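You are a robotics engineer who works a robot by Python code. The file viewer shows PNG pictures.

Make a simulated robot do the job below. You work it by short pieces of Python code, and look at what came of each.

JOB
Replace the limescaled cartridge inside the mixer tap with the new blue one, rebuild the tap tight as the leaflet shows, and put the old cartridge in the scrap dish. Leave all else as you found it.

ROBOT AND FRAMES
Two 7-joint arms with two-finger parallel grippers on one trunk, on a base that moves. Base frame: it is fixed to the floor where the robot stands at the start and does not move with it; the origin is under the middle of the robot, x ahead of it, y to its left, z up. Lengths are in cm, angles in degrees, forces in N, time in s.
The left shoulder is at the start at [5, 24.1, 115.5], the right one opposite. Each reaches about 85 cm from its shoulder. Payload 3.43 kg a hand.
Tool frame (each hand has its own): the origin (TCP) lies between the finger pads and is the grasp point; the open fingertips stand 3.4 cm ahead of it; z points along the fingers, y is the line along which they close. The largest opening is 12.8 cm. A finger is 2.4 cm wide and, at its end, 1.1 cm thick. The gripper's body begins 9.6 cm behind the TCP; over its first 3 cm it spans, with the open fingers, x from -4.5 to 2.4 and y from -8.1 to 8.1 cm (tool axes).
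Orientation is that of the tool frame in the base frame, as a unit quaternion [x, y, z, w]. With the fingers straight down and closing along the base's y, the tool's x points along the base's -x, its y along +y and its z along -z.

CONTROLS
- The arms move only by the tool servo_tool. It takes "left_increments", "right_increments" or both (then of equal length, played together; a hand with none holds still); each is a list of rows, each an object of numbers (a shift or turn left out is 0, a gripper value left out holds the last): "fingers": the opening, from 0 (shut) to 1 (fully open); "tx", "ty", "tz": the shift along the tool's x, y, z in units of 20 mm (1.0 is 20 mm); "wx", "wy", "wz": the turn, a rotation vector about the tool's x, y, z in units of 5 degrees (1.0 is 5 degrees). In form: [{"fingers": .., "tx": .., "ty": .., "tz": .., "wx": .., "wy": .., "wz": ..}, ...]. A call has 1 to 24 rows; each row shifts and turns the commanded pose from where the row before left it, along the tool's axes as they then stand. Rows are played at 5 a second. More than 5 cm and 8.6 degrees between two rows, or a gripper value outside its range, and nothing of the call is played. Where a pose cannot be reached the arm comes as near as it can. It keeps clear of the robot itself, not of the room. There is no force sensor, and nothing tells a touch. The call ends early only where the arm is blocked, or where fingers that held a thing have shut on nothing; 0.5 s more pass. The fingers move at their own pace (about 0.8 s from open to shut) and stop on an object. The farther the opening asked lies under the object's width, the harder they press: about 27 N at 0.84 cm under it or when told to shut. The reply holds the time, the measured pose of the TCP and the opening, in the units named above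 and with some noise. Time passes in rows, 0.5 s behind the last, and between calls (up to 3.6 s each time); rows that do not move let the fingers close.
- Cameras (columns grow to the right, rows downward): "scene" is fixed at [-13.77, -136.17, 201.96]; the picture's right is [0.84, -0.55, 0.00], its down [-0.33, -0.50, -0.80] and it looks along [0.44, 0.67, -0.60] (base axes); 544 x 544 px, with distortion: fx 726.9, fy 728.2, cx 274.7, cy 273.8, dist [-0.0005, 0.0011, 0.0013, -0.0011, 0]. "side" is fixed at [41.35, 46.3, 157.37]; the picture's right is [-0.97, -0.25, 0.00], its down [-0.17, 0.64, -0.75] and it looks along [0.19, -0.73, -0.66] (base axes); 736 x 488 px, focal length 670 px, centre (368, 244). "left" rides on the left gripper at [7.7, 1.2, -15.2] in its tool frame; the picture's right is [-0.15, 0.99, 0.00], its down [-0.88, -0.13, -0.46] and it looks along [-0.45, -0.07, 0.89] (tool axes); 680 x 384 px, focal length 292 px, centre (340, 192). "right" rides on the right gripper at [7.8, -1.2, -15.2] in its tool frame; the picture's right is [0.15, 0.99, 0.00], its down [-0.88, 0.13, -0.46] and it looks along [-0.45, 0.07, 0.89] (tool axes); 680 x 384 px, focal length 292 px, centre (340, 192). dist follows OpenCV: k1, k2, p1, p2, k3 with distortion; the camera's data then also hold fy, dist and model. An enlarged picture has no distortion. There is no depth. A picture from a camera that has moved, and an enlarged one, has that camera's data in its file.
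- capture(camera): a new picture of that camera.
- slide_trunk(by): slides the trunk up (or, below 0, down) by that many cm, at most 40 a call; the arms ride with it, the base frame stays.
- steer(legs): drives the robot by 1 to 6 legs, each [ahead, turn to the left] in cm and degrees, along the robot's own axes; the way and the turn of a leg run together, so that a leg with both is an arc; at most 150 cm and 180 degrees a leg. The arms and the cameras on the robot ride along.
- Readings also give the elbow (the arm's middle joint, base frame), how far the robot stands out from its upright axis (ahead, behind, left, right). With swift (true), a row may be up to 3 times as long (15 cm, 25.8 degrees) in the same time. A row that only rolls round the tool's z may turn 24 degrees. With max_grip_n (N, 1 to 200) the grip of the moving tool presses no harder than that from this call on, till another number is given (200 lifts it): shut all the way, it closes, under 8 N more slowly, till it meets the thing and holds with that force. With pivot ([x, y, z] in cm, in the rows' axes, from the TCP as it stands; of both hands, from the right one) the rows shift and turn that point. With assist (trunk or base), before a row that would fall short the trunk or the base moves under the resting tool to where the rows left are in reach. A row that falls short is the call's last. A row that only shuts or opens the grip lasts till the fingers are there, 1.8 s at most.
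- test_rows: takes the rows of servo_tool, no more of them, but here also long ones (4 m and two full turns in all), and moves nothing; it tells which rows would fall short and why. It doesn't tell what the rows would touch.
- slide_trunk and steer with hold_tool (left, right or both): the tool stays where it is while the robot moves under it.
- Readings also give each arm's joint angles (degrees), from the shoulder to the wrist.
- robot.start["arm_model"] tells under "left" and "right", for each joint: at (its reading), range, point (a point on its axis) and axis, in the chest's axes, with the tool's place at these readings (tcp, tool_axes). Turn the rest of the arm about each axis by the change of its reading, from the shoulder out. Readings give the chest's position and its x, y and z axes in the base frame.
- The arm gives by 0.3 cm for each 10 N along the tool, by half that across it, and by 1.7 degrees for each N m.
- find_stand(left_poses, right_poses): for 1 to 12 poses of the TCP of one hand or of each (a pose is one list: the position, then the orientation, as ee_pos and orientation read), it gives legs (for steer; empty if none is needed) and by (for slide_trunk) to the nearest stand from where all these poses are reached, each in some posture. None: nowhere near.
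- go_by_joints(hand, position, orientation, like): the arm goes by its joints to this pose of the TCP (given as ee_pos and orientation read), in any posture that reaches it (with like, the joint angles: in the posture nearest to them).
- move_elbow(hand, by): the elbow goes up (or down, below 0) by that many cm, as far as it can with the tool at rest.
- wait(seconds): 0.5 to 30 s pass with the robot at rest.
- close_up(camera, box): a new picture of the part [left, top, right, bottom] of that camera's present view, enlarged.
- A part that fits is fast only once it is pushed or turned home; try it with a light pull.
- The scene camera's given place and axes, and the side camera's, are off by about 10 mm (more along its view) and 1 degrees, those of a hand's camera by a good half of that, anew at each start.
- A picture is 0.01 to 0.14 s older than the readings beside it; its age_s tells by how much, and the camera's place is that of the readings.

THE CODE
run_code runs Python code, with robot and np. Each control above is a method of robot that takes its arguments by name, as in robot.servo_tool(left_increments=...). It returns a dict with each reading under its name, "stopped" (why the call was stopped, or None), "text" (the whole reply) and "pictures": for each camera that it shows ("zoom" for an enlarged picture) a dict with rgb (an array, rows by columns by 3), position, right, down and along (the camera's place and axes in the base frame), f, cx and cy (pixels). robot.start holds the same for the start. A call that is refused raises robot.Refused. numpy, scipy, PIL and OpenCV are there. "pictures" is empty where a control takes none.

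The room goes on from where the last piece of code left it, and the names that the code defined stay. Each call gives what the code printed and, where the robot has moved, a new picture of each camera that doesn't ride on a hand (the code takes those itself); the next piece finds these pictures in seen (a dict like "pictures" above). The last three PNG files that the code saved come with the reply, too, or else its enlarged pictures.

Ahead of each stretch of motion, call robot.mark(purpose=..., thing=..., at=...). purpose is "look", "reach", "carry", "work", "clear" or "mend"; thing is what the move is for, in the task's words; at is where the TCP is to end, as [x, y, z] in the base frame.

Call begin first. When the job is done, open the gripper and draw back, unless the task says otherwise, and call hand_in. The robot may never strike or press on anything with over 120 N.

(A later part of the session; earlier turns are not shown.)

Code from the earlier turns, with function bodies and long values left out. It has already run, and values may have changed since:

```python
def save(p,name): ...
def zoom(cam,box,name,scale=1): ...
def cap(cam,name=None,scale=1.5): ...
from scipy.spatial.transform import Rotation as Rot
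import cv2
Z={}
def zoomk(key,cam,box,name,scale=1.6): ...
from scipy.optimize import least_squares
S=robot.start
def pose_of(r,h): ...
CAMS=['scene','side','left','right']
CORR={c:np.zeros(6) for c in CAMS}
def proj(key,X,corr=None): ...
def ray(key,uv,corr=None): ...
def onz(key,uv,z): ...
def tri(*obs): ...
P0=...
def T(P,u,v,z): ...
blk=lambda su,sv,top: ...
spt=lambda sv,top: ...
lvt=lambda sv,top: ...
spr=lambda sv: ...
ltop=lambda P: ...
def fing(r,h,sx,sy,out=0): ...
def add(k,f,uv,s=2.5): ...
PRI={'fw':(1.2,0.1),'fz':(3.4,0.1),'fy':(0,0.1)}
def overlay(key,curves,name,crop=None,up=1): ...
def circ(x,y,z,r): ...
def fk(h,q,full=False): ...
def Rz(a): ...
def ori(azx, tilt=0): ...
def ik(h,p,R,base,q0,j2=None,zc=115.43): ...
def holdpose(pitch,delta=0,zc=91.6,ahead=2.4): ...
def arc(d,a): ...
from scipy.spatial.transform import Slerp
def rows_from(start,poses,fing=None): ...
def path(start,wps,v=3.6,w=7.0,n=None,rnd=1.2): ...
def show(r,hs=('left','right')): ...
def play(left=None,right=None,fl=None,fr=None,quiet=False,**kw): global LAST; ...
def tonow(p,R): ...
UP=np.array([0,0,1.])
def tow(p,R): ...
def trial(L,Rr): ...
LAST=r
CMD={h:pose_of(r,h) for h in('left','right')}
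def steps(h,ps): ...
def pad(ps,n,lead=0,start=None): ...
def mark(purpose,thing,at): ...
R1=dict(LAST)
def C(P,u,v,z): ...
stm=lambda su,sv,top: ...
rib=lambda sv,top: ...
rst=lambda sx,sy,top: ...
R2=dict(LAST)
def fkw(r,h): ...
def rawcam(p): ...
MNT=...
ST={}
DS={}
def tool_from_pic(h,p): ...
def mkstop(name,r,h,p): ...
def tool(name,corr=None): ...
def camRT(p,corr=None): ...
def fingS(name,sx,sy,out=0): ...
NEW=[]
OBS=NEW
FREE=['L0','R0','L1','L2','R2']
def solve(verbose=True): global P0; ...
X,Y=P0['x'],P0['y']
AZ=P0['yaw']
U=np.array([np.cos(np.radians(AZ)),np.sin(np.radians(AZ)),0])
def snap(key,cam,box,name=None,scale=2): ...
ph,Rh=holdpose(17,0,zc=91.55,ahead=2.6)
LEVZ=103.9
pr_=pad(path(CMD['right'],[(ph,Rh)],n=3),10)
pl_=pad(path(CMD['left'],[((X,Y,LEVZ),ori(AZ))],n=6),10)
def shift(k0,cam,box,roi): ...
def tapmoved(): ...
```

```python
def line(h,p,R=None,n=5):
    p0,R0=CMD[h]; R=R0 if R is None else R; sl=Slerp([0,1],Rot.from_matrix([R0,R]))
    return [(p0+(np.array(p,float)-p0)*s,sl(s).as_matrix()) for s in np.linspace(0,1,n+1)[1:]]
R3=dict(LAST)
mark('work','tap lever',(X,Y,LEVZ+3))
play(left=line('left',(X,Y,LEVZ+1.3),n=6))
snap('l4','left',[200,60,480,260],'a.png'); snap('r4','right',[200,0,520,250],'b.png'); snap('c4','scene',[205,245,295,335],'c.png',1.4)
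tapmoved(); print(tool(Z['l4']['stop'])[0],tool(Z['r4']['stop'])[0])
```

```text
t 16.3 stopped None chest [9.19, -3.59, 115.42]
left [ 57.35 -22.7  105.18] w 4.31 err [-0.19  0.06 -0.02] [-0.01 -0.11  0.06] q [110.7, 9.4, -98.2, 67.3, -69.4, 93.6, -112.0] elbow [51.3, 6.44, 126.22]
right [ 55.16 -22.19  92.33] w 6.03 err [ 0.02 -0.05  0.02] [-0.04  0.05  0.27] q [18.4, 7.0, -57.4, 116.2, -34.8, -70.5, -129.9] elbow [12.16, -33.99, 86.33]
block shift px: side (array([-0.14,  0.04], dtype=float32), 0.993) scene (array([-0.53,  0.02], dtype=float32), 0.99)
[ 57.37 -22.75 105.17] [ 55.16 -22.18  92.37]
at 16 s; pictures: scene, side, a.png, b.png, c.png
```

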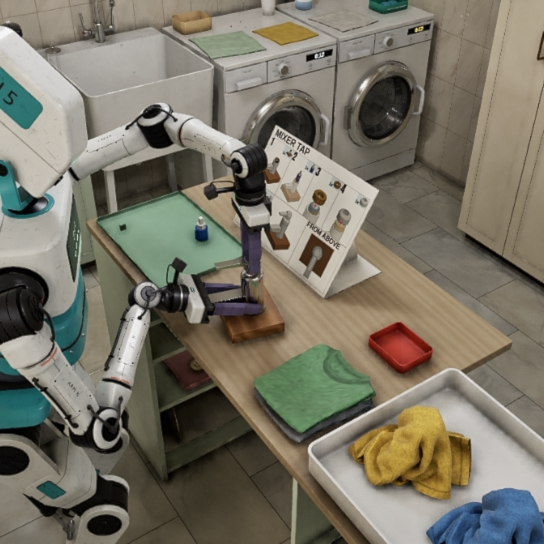

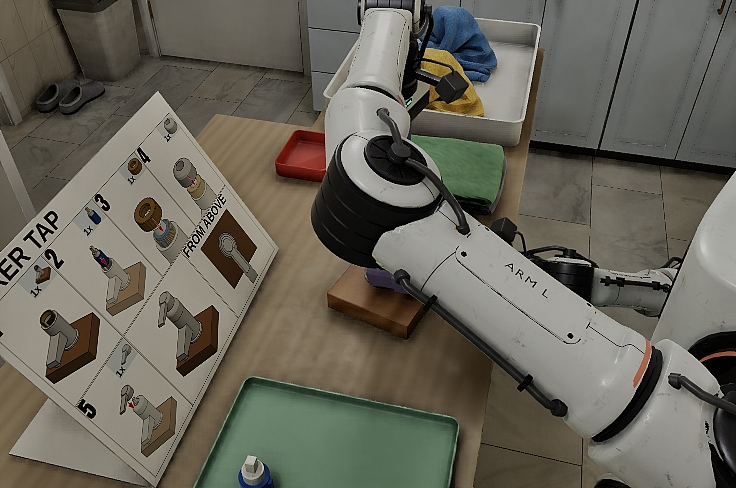

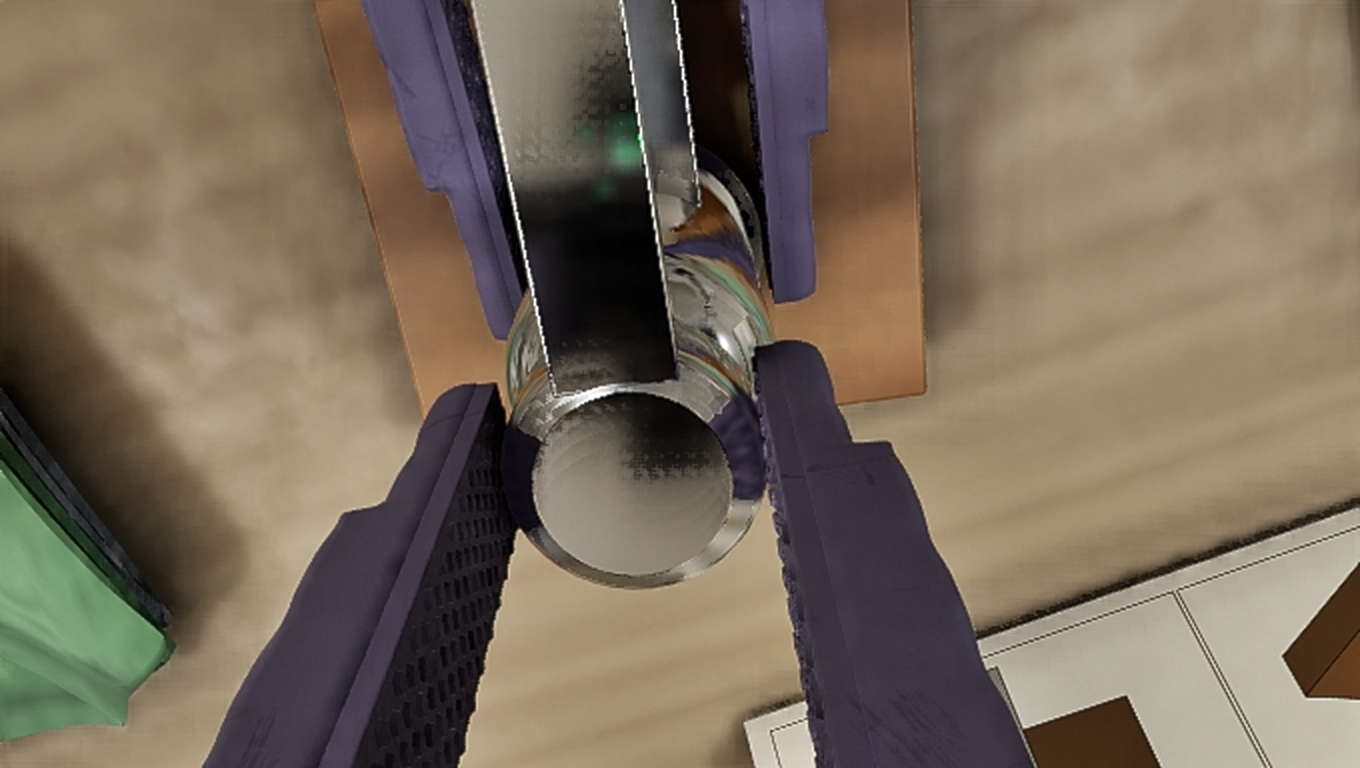

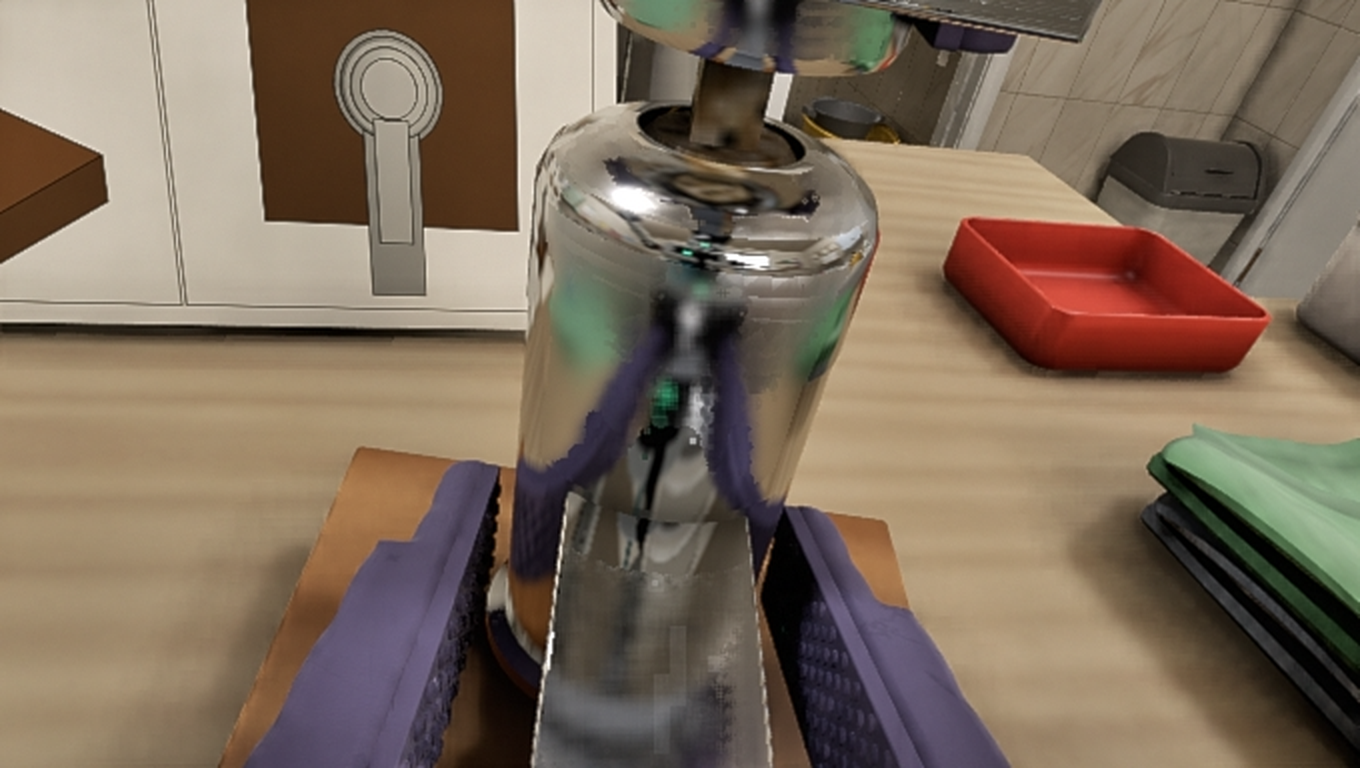

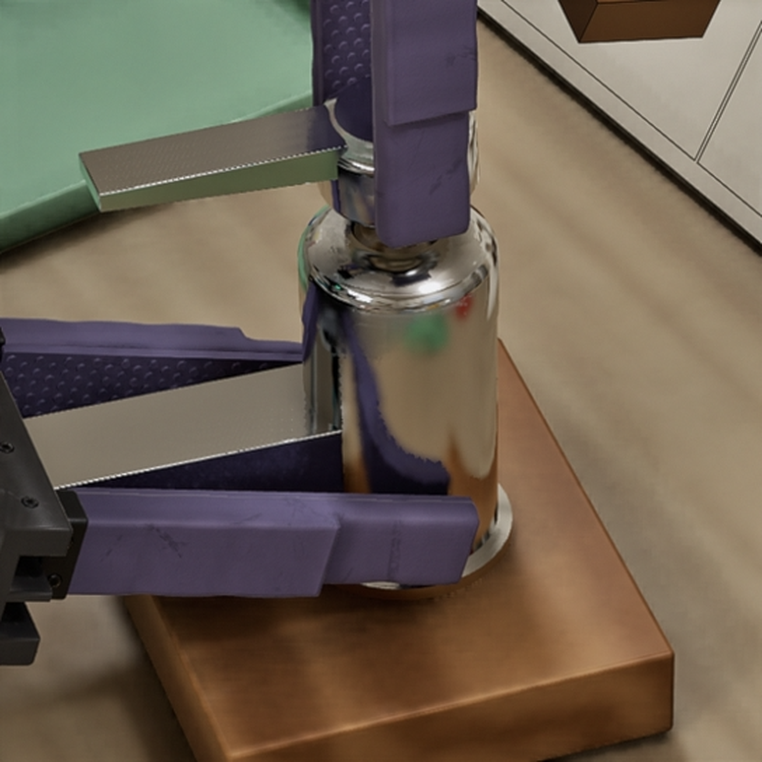

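```python
LEVP=np.array([55.4,28.65,90.3]); LEVA=178
mark('carry','tap lever',LEVP)
pl_=path(CMD['left'],[((X,Y,109.2),ori(AZ)),((56,10,104),ori(175)),((55.4,28.65,97),ori(LEVA)),((55.4,28.65,92.3),ori(LEVA))],rnd=1.3)
print(len(pl_),steps('left',pl_),[p for p,_ in pl_[:4]])
t=robot.test_rows(left_increments=rows_from(CMD['left'],pl_))['text']; print(t)
```

```text
20 (np.float64(3.5844046312507163), np.float64(1.0050797773332423)) [array([ 57.54, -22.76, 106.1 ]), array([ 57.54, -22.61, 108.02]), array([ 57.44, -20.5 , 108.83]), array([ 57.27, -16.98, 108.28])]
every row is in reach
at 16 s; pictures: scene, side
```

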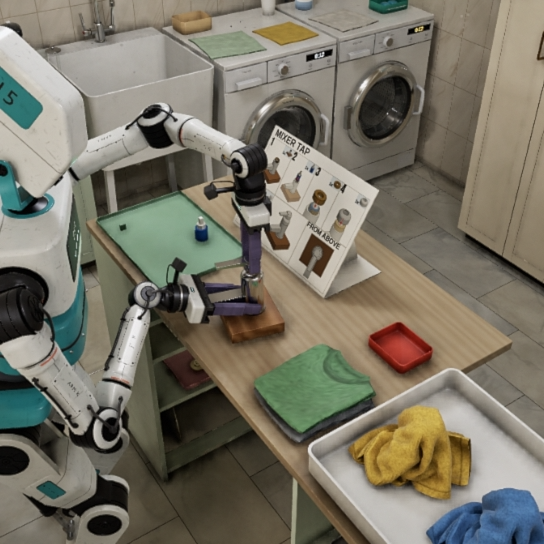

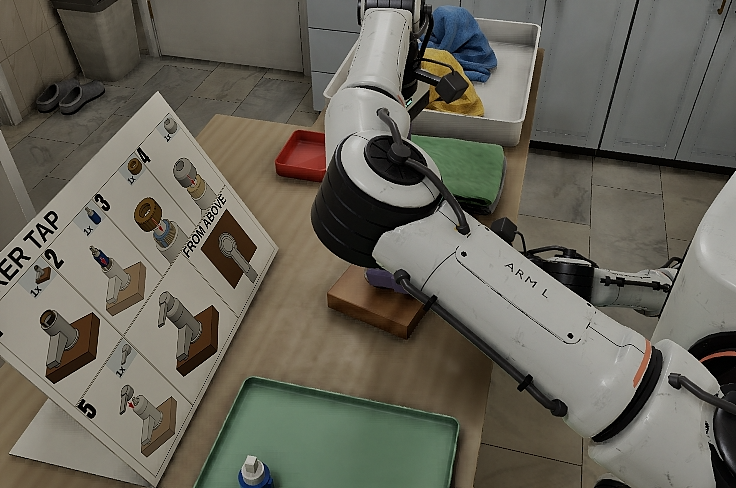

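```python
up=line('left',(X,Y,106.6),n=2)
pl_=up+path(up[-1],[((X,Y,109.2),ori(AZ)),((56,10,104),ori(175)),((55.4,28.65,97),ori(LEVA)),((55.4,28.65,92.3),ori(LEVA))],rnd=1.3)
play(left=pl_)
snap('l5','left',[200,0,480,260],'a.png'); snap('r5','right',[290,0,440,110],'b.png'); snap('c5','scene',[105,170,195,260],'c.png',2)
snap('s5','side',[340,195,430,277]); snap('c5t','scene',[205,245,295,335])
tapmoved(); print(tool(Z['l5']['stop'])[0],tool(Z['r5']['stop'])[0])
```

```text
t 20.8 stopped None chest [9.19, -3.59, 115.39]
left [55.73 28.69 92.24] w 4.31 err [ 0.33  0.04 -0.06] [ 0.34 -0.12 -0.41] q [114.5, 106.0, -108.8, 119.8, -93.6, 97.5, -142.7] elbow [31.51, 45.85, 111.9]
right [ 55.16 -22.19  92.33] w 6.03 err [ 0.02 -0.05  0.02] [-0.04  0.05  0.27] q [18.5, 7.1, -57.4, 116.3, -34.7, -70.5, -130.0] elbow [11.96, -34.17, 86.47]
block shift px: side (array([-0.05,  0.07], dtype=float32), 0.993) scene (array([-0.25, -0.06], dtype=float32), 0.987)
[55.69 28.65 92.22] [ 55.16 -22.2   92.38]
at 21 s; pictures: scene, side, a.png, b.png, c.png
```

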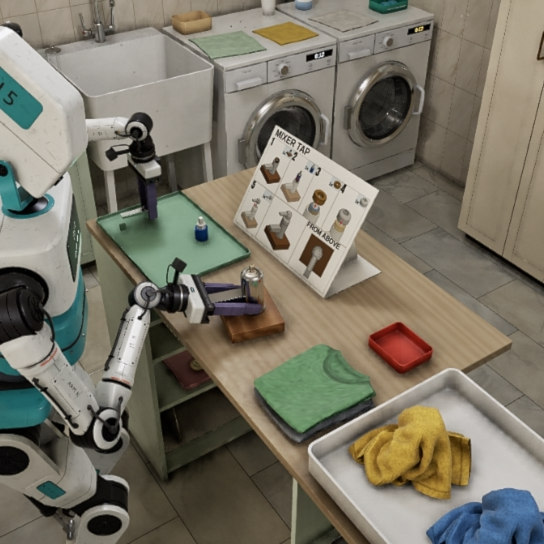

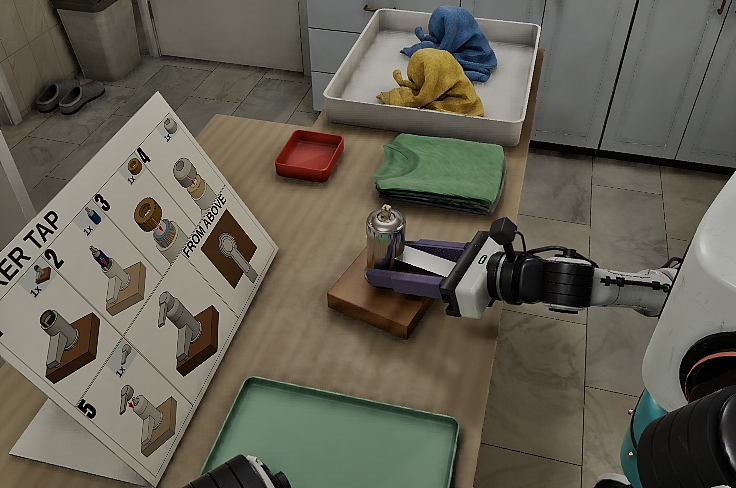

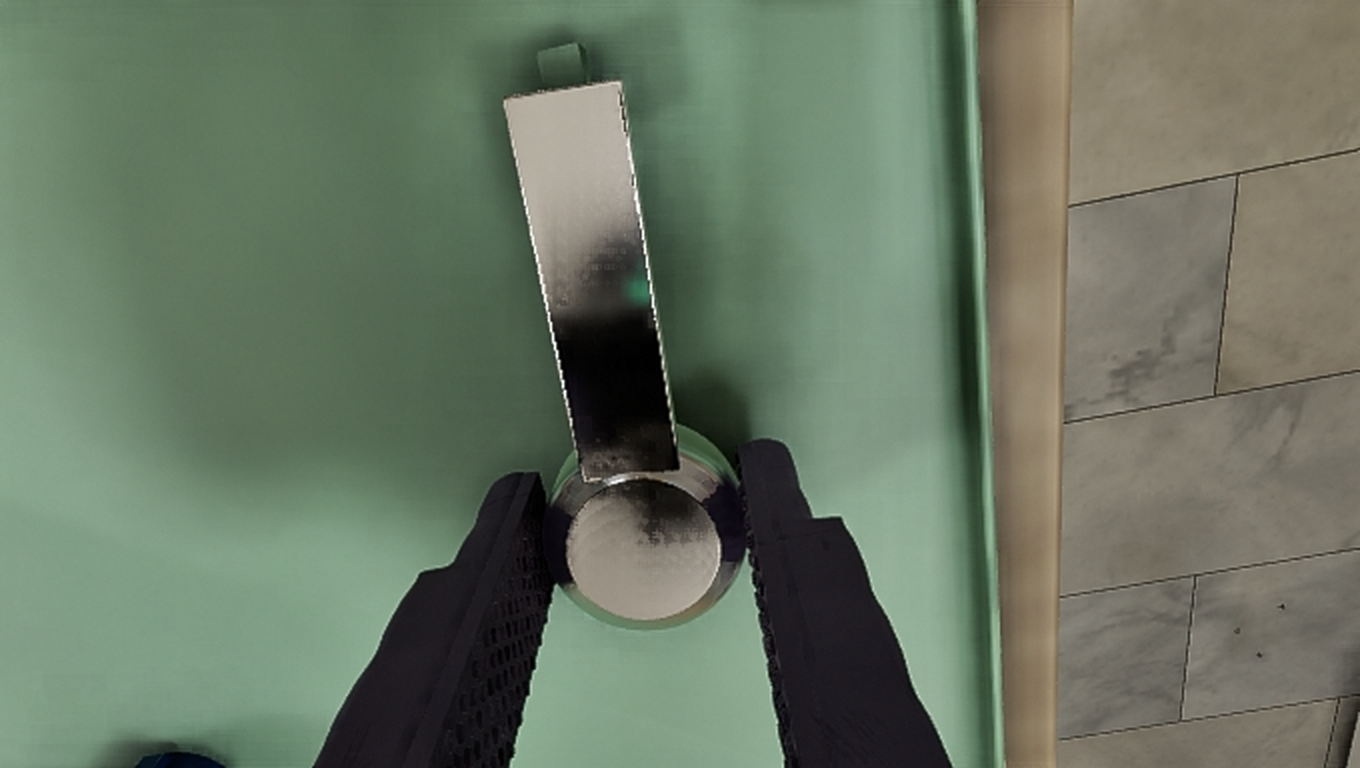

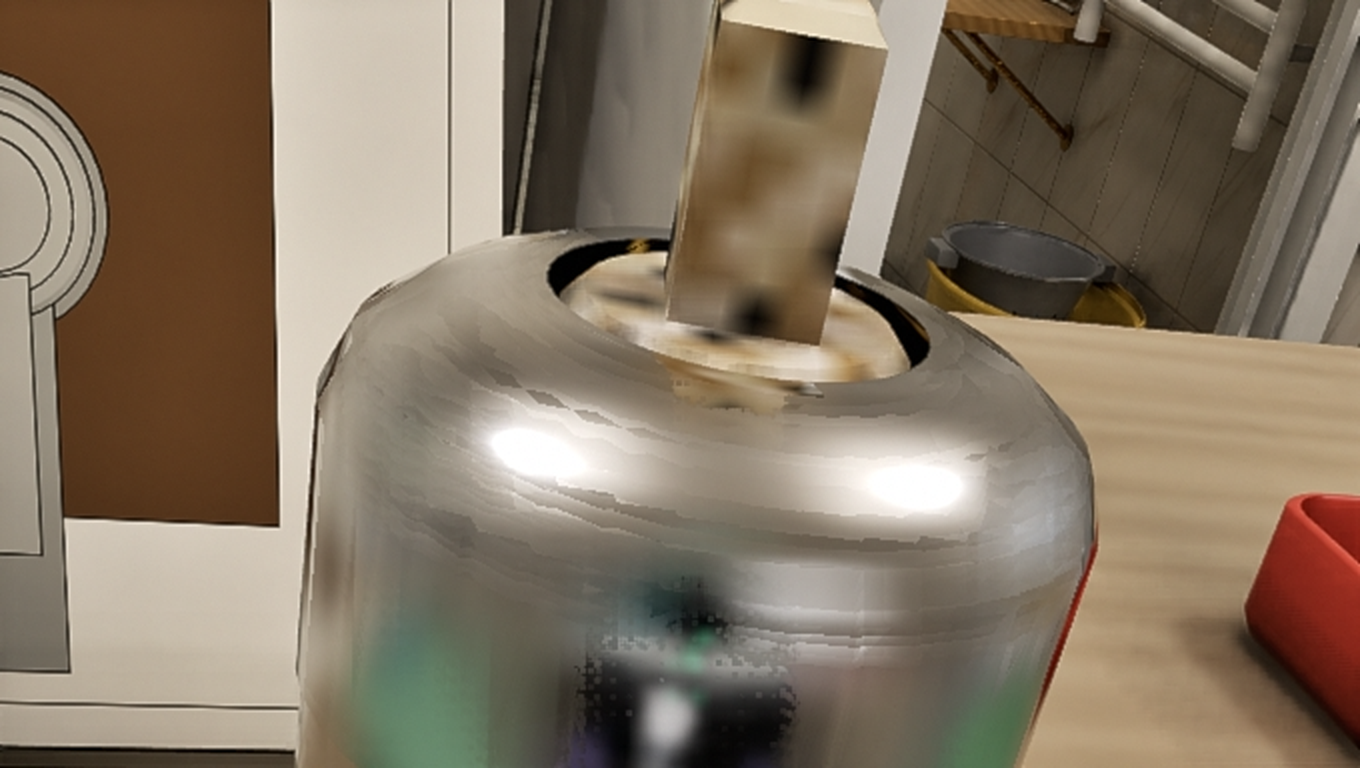

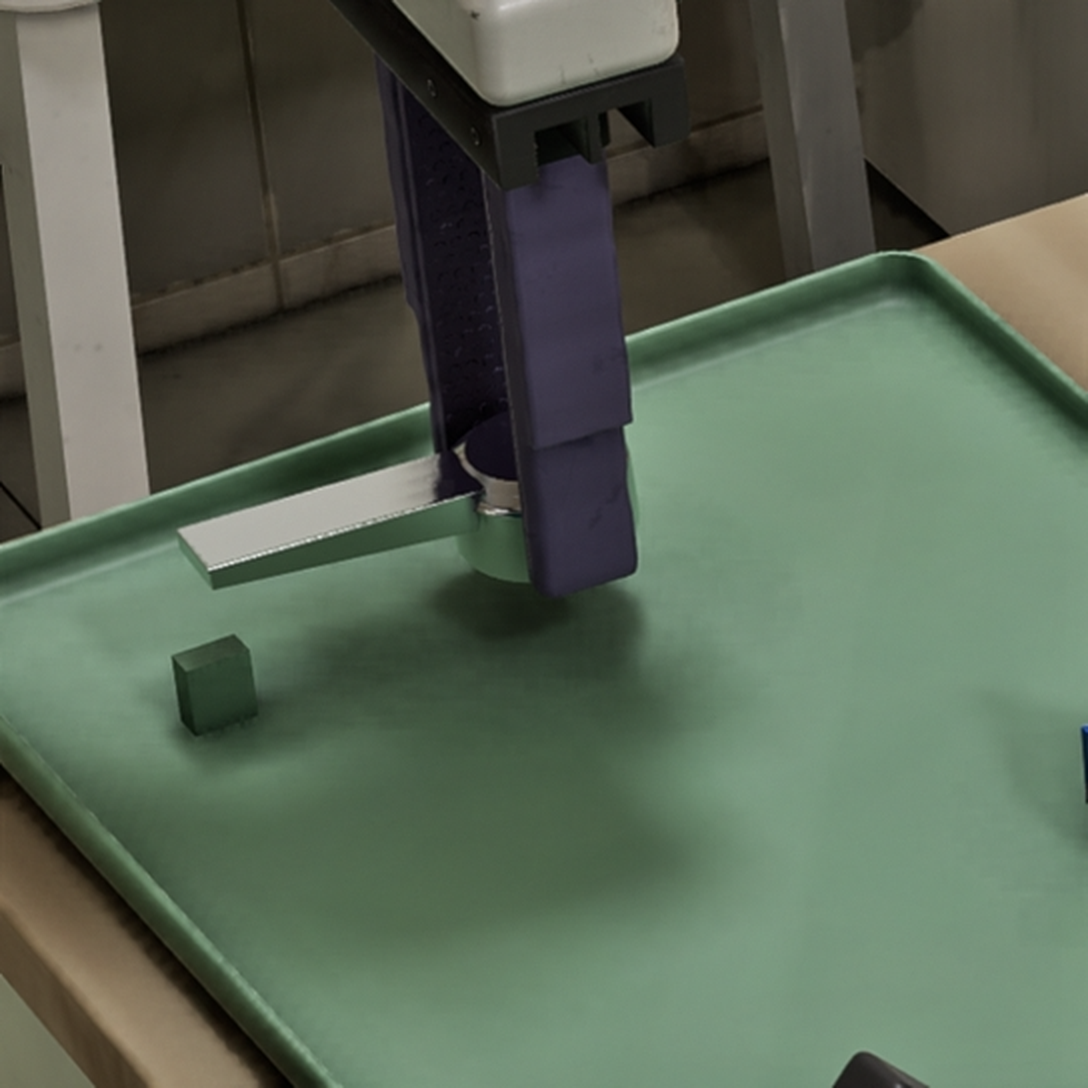

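```python
s5=Z['l5']['stop']; s3=Z['l3']['stop']; sR=Z['r5']['stop']
def inhand(f,s_from,s_to):
    def g(P):
        t0,R0=tool(s_from,P.get('_C')); t1,R1_=tool(s_to,P.get('_C')); return t1+R1_@(R0.T@(f(P)-t0))
    return g
P0.update(otz=101.7,obz=100.0)
ost=lambda su,sv,top:(lambda P:T(P,su*P['sh'],sv*P['sh'],P['otz'] if top else P['obz']))
new=[('l5',1.5,[(rst(-1,-1,1),(537,51)),(rst(-1,1,1),(577,43)),(inhand(lvt(1,1),s3,s5),(503,98)),(inhand(lvt(-1,1),s3,s5),(620,80)),(inhand(ltop,s3,s5),(643,549))]),
('c5',1.5,[(rst(-1,1,1),(171,657)),(rst(-1,-1,1),(187,672)),(rst(1,-1,1),(249,651)),(rst(1,1,1),(233,634)),(rst(-1,-1,0),(195,735)),(rst(1,-1,0),(257,714)),(inhand(lvt(-1,1),s3,s5),(178,531)),(inhand(lvt(1,1),s3,s5),(211,570))]),
('l3',1.8,[(ltop,(632,483)),(blk(-1,-1,1),(932,408)),(spr(-1),(698,220))]),
('r5',4,[(ost(1,-1,1),(718,24)),(ost(1,1,1),(887,50)),(ost(1,-1,0),(667,317)),(ost(1,1,0),(823,343))])]
Z['r4']['stop']=sR; Z['r3']['stop']=sR
new.append(('r4',2.5,[(blk(-1,-1,1),(358,447)),(blk(-1,1,1),(885,520)),(spr(-1),(569,492)),(spr(1),(749,518))]))
new.append(('r3',5,[(lvt(-1,1),(712,105)),(lvt(1,1),(1021,154)),(lvt(-1,0),(694,198)),(lvt(1,0),(982,245))]))
for k,s,l in new:
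    print(k,[(proj(k,f(P0))-uv).round(0).tolist() for f,uv in l])
    for f,uv in l: add(k,f,uv,s)
FREE+=[s3,s5,sR]; solve()
print(tool(s3)[0],tool(s5)[0])
X,Y=P0['x'],P0['y']
cs=[circ(X,Y,100.05,1.32),circ(X,Y,98.6,2.72),circ(X,Y,96.6,2.72)]
overlay('r4',cs,'a.png',[450,50,950,560],2); overlay('s5',cs,'b.png',[400,0,1100,976])
```

```text
l5 [[6.0, 6.0], [7.0, 5.0], [1.0, 6.0], [-1.0, 5.0], [-0.0, 4.0]]
c5 [[1.0, -2.0], [-1.0, -1.0], [1.0, -1.0], [2.0, 0.0], [1.0, 1.0], [2.0, 1.0], [-0.0, 1.0], [-1.0, 2.0]]
l3 [[-0.0, 6.0], [1.0, 2.0], [1.0, 1.0]]
r5 [[1.0, -11.0], [1.0, -6.0], [-5.0, 5.0], [-7.0, 5.0]]
r4 [[-2.0, -1.0], [2.0, 2.0], [-2.0, 3.0], [-6.0, 2.0]]
r3 [[-2.0, 7.0], [-5.0, 10.0], [-2.0, 6.0], [-4.0, 6.0]]
scene [-1.04  0.95  0.23  0.27 -0.3   0.68] [0.08 0.07 0.07 0.2  0.22 0.26]
side [-0.14 -0.59  0.04  0.31 -0.46 -0.21] [0.11 0.11 0.07 0.18 0.16 0.12]
left [-0.43  0.56 -0.12  0.6  -0.21  0.29] [0.09 0.07 0.06 0.03 0.04 0.07]
right [-0.17  0.03  0.01 -0.38 -0.33  0.19] [0.09 0.09 0.08 0.04 0.04 0.06]
L0 [-0.02 -0.03 -0.01  0.01 -0.01 -0.01] [0.05 0.06 0.05 0.04 0.05 0.04]
R0 [-0.01 -0.    0.02 -0.04  0.01  0.  ] [0.06 0.06 0.06 0.04 0.04 0.04]
L1 [ 0.01 -0.    0.03  0.01  0.   -0.02] [0.05 0.05 0.05 0.04 0.03 0.05]
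L2 [-0.01  0.02 -0.01 -0.03  0.   -0.  ] [0.06 0.06 0.06 0.03 0.03 0.04]
R2 [-0.    0.01 -0.01 -0.   -0.01  0.01] [0.06 0.06 0.06 0.04 0.03 0.04]
L@14.8 [ 0.02  0.    0.01  0.03 -0.02  0.02] [0.06 0.06 0.06 0.03 0.03 0.05]
L@20.8 [ 0.    0.01 -0.    0.03  0.02  0.02] [0.06 0.06 0.06 0.05 0.05 0.05]
R@20.8 [ 0.01 -0.01 -0.   -0.01  0.02 -0.01] [0.06 0.06 0.06 0.05 0.03 0.04]
{'x': (57.52, 0.04), 'y': (-22.76, 0.03), 'yaw': (165.69, 0.07), 'zt': (86.32, 0.07), 'ua': (7.32, 0.03), 'ub': (5.52, 0.04), 'vb': (7.45, 0.02), 'hb': (2.8, 0.03), 'sl': (11.35, 0.03), 'sw': (1.56, 0.01), 'sz': (94.75, 0.06), 'szb': (93.44, 0.06), 'll': (8.45, 0.03), 'lw': (0.97, 0.01), 'lz': (102.66, 0.05), 'lzb': (102.11, 0.05), 'top': (102.79, 0.06), 'sr': (2.09, 0.03), 'srz': (94.55, 0.06), 'fw': (1.16, 0.01), 'fz': (3.32, 0.05), 'fy': (0.08, 0.02), 'cx': (63.61, 0.05), 'cy': (12.63, 0.05), 'cyaw': (181.1, 0.35), 'zf': (86.42, 0.09), 'sh': (0.5, 0.0), 'stz': (93.29, 0.07), 'sbz': (91.61, 0.08), 'ru': (1.99, 0.02), 'rw': (0.34, 0.01), 'rtz': (89.8, 0.08), 'rbz': (87.01, 0.08), 'ex': (47.33, 0.05), 'ey': (28.85, 0.05), 'ez': (88.19, 0.08), 'otz': (101.64, 0.06), 'obz': (100.02, 0.05)}
{'s_tap': [0.6, 1.4, 0.5, 2.1, 0.3, 1.3, 1.4, 0.6, 1.0, 1.0, 1.2, 3.3], 'c_tap': [1.8, 1.4, 0.3, 0.1, 0.6, 1.0, 0.7, 0.2, 1.2], 'r_tap': [0.5, 1.3, 1.0, 2.6, 1.0, 0.5, 0.2, 1.5, 0.8, 0.5], 'l_tap': [2.3, 0.8, 0.8, 1.1, 2.4], 'l_fing': [1.3, 0.3, 0.5, 0.5], 'r_fing': [2.0, 1.8, 0.2, 0.5], 'c_fing': [0.4, 1.8, 1.3, 1.1], 's_fing': [0.7, 1.0], 'l_tap1': [0.7, 1.1, 1.1, 0.3, 0.5, 0.9, 0.3, 0.5, 0.8, 0.3, 1.2, 0.4], 'l_cart1': [0.5, 0.5, 0.4, 0.3, 1.5, 1.2, 1.0, 1.2, 1.7, 2.6, 0.6], 's_cart': [0.5, 0.9, 0.3, 0.5, 0.6, 0.9, 1.7, 0.1, 1.3], 'l_cart': [1.0, 1.2, 1.9, 0.9], 'c_cart1': [1.2, 0.9, 0.6, 0.4, 2.1, 1.7, 0.2, 0.7],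 'l_rest': [1.4, 1.2, 1.1, 0.8, 2.5, 2.5], 'l2': [0.8, 0.8, 0.8, 2.3, 2.5, 1.1, 0.8, 0.4, 0.6], 'r2': [0.8, 1.6, 3.0, 3.0, 2.7, 1.4, 1.9, 1.8], 'c2': [1.4, 2.0, 1.0], 'l5': [0.5, 1.3, 1.1, 1.0, 0.6], 'c5': [1.3, 1.3, 0.6, 1.9, 0.4, 1.4, 0.3, 1.4], 'l3': [1.0, 0.7, 2.3], 'r5': [2.7, 2.9, 1.2, 3.1], 'r4': [1.2, 3.1, 0.8, 4.2], 'r3': [1.7, 2.6, 0.8, 0.7]}
[ 57.44 -22.73 103.99] [55.72 28.67 92.24]
at 21 s; pictures: a.png, b.png
```

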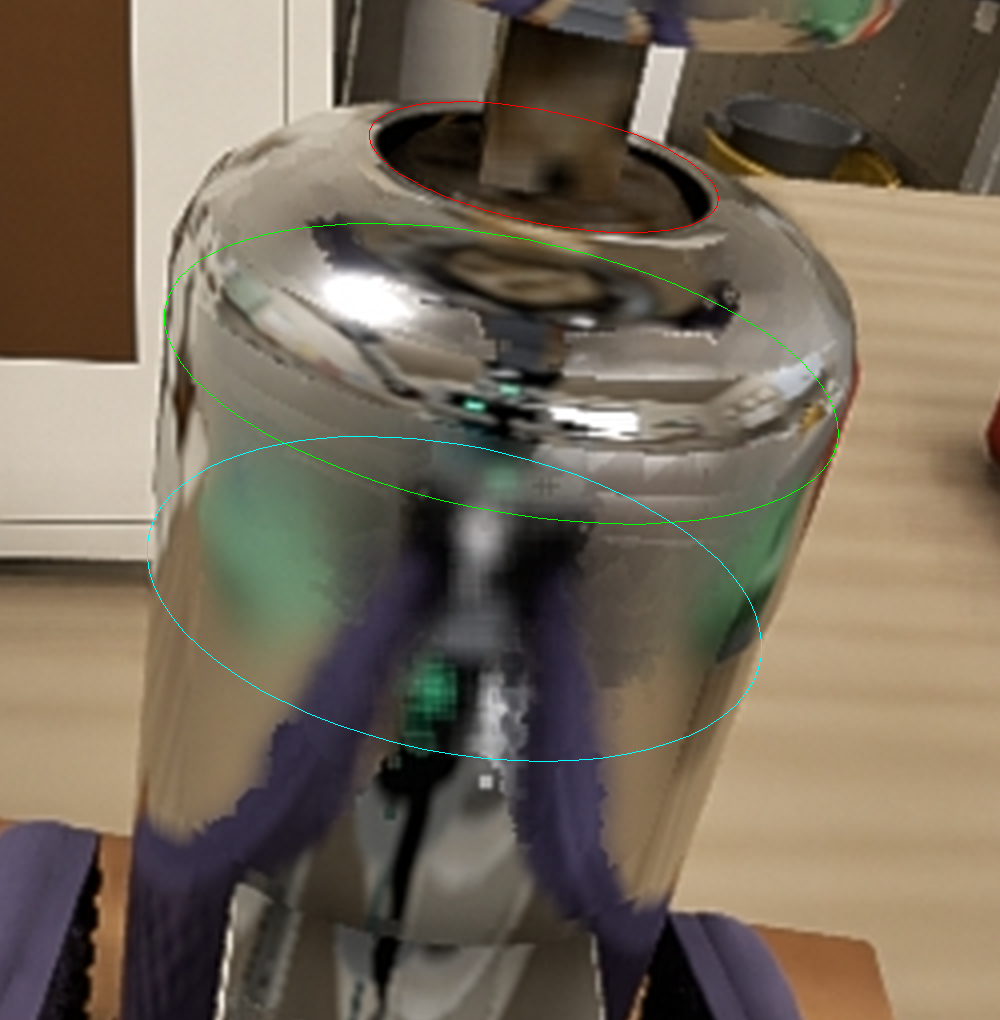

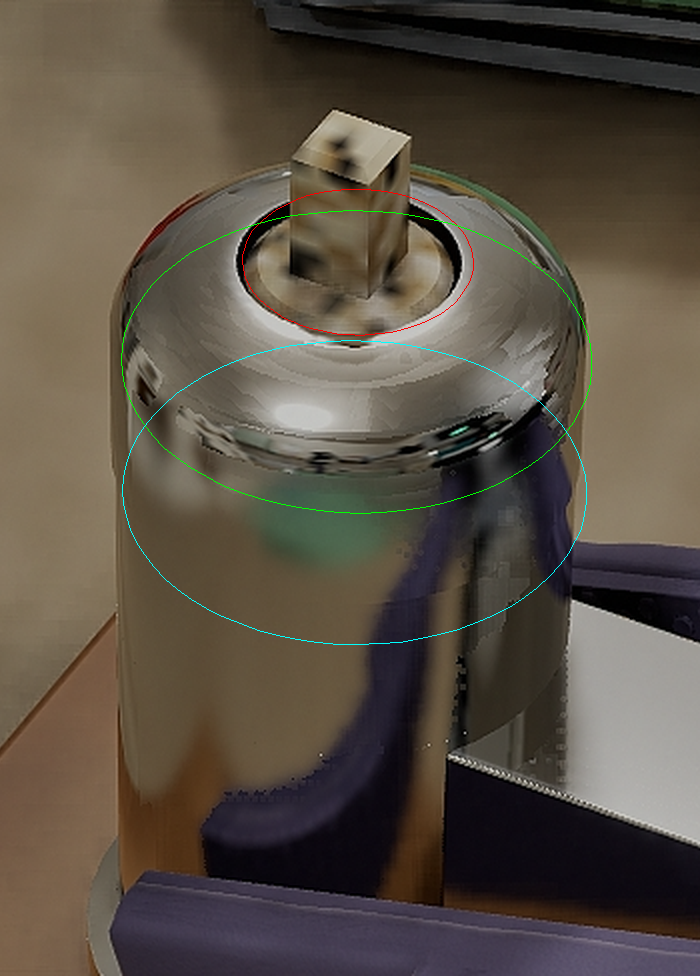

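```python
P0['tu']=0.1
def ltop2(P): return T(P,P['tu'],0,P['top'])
OBS=[(k,(ltop2 if f is ltop else f),uv,s) for k,f,uv,s in OBS if not(k=='l5' and uv[0]==643)]
for f,uv in [(ost(-1,1,1),(733,110)),(ost(1,1,1),(811,137)),(ost(1,-1,1),(769,184)),(ost(-1,-1,1),(691,157)),(ost(-1,-1,0),(690,271)),(ost(1,-1,0),(768,297)),(ost(1,1,0),(808,252))]: add('s5',f,uv,2)
solve(False); print({k:round(float(P0[k]),2) for k in('x','y','yaw','tu','otz','obz','zf','cx','cy','ex','ey')},tool(s3)[0])
X,Y=P0['x'],P0['y']
off=tool(s5)[0]-CMD['left'][0]; print(off)
LEVP=np.array([55.25,28.6,90.3])
ps=path(CMD['left'],[(LEVP-off,ori(LEVA))],n=5)
play(left=ps)
snap('l6','left',[200,0,480,260]); print(tool(Z['l6']['stop'])[0]); snap('c6','scene',[105,170,195,260],'a.png',2)
```

```text
{'x': 57.63, 'y': -22.79, 'yaw': 165.67, 'tu': 0.11, 'otz': 101.65, 'obz': 100.0, 'zf': 86.43, 'cx': 63.6, 'cy': 12.63, 'ex': 47.32, 'ey': 28.86} [ 57.44 -22.73 103.99]
[ 0.31  0.02 -0.06]
t 22.2 stopped None chest [9.19, -3.59, 115.39]
left [55.08 28.63 90.6 ] w 4.31 err [0.14 0.05 0.24] [ 0.23 -0.23 -0.41] q [112.6, 107.3, -110.5, 121.2, -95.3, 94.4, -142.4] elbow [30.58, 46.2, 111.91]
right [ 55.17 -22.19  92.33] w 6.03 err [ 0.03 -0.05  0.02] [-0.04  0.05  0.27] q [18.5, 7.1, -57.4, 116.3, -34.7, -70.5, -130.0] elbow [11.96, -34.17, 86.47]
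[55.03 28.59 90.48]
at 22 s; pictures: scene, side, a.png
```

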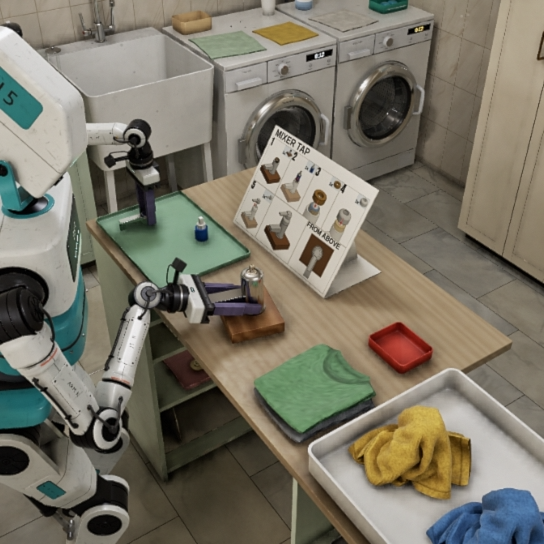

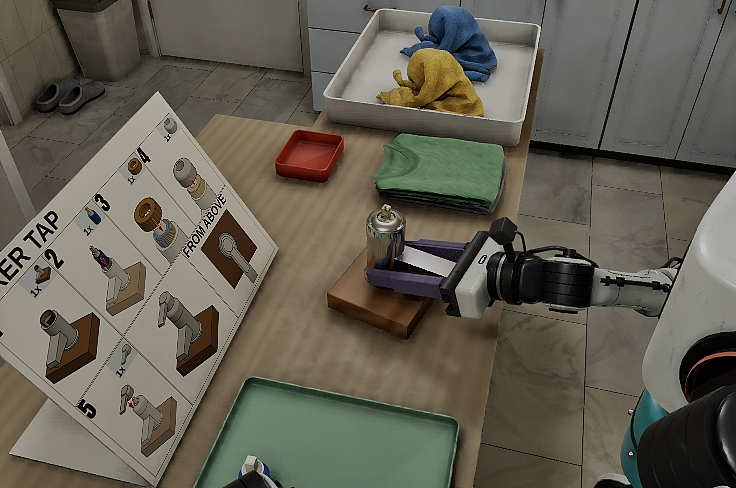

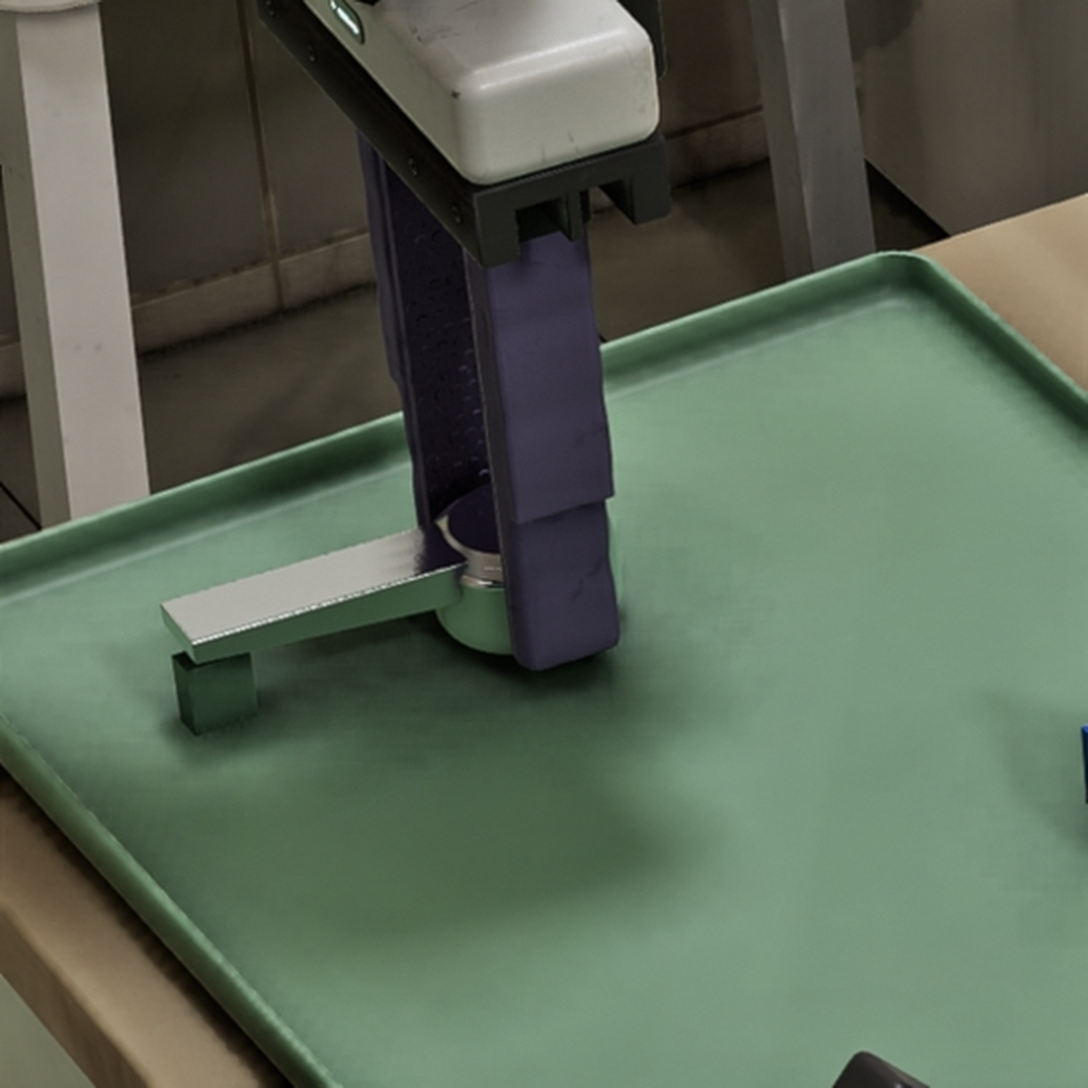

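```python
mark('clear','tap lever',(55.1,28.6,96))
play(left=[CMD['left']],fl=7.5,quiet=True)
snap('l7','left',[200,0,480,260]); snap('c7','scene',[105,170,195,260],None,2)
print('lever drop px',shift('c6','scene',[105,170,195,260],(70,290,130,325)),shift('c6','scene',[105,170,195,260],(195,255,245,330)))
CAPZ=100.85
mark('reach','dome cap',(X,Y,CAPZ))
p0=CMD['left'][0]
pl_=path(CMD['left'],[(p0+UP*6,ori(LEVA)),((56,10,104),ori(175)),((X,Y,108.2),ori(AZ)),((X,Y,103.5),ori(AZ))],rnd=1.5)
print(len(pl_),[p for p,_ in pl_[-7:]])
play(left=pl_)
snap('l8','left',[230,70,450,240],'a.png'); snap('r8','right',[200,0,520,250],'b.png'); snap('c8','scene',[105,170,195,260],'c.png',1.5)
s8=Z['l8']['stop']; print(tool(s8)[0])
overlay('l8',[circ(X,Y,100.0,1.3),circ(X,Y,99.0,2.75),[ost(a,b,1)(P0) for a,b in[(1,1),(1,-1),(-1,-1),(-1,1),(1,1)]]],'a.png')
```

```text
lever drop px (array([1.49, 1.04], dtype=float32), 0.99) (array([-0.78,  5.9 ], dtype=float32), 0.41)
20 [array([ 57.04, -10.93, 106.68]), array([ 57.22, -14.6 , 107.15]), array([ 57.4 , -18.27, 107.62]), array([ 57.57, -21.69, 107.81]), array([ 57.62, -22.75, 106.  ]), array([ 57.63, -22.79, 104.19]), array([ 57.63, -22.79, 103.5 ])]
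t 27.6 stopped None chest [9.13, -3.61, 115.45]
left [ 57.64 -22.84 103.59] w 7.51 err [ 0.01 -0.05  0.09] [-0.1   0.13 -0.05] q [109.6, 9.5, -99.3, 67.8, -69.8, 91.9, -112.2] elbow [51.67, 6.69, 125.45]
right [ 55.17 -22.16  92.32] w 6.03 err [ 0.03 -0.02  0.01] [-0.13 -0.1  -0.21] q [18.5, 6.7, -57.5, 116.1, -35.2, -70.9, -129.9] elbow [12.48, -33.88, 86.46]
[ 57.6  -22.84 103.61]
at 28 s; pictures: scene, side, b.png, c.png, a.png
```

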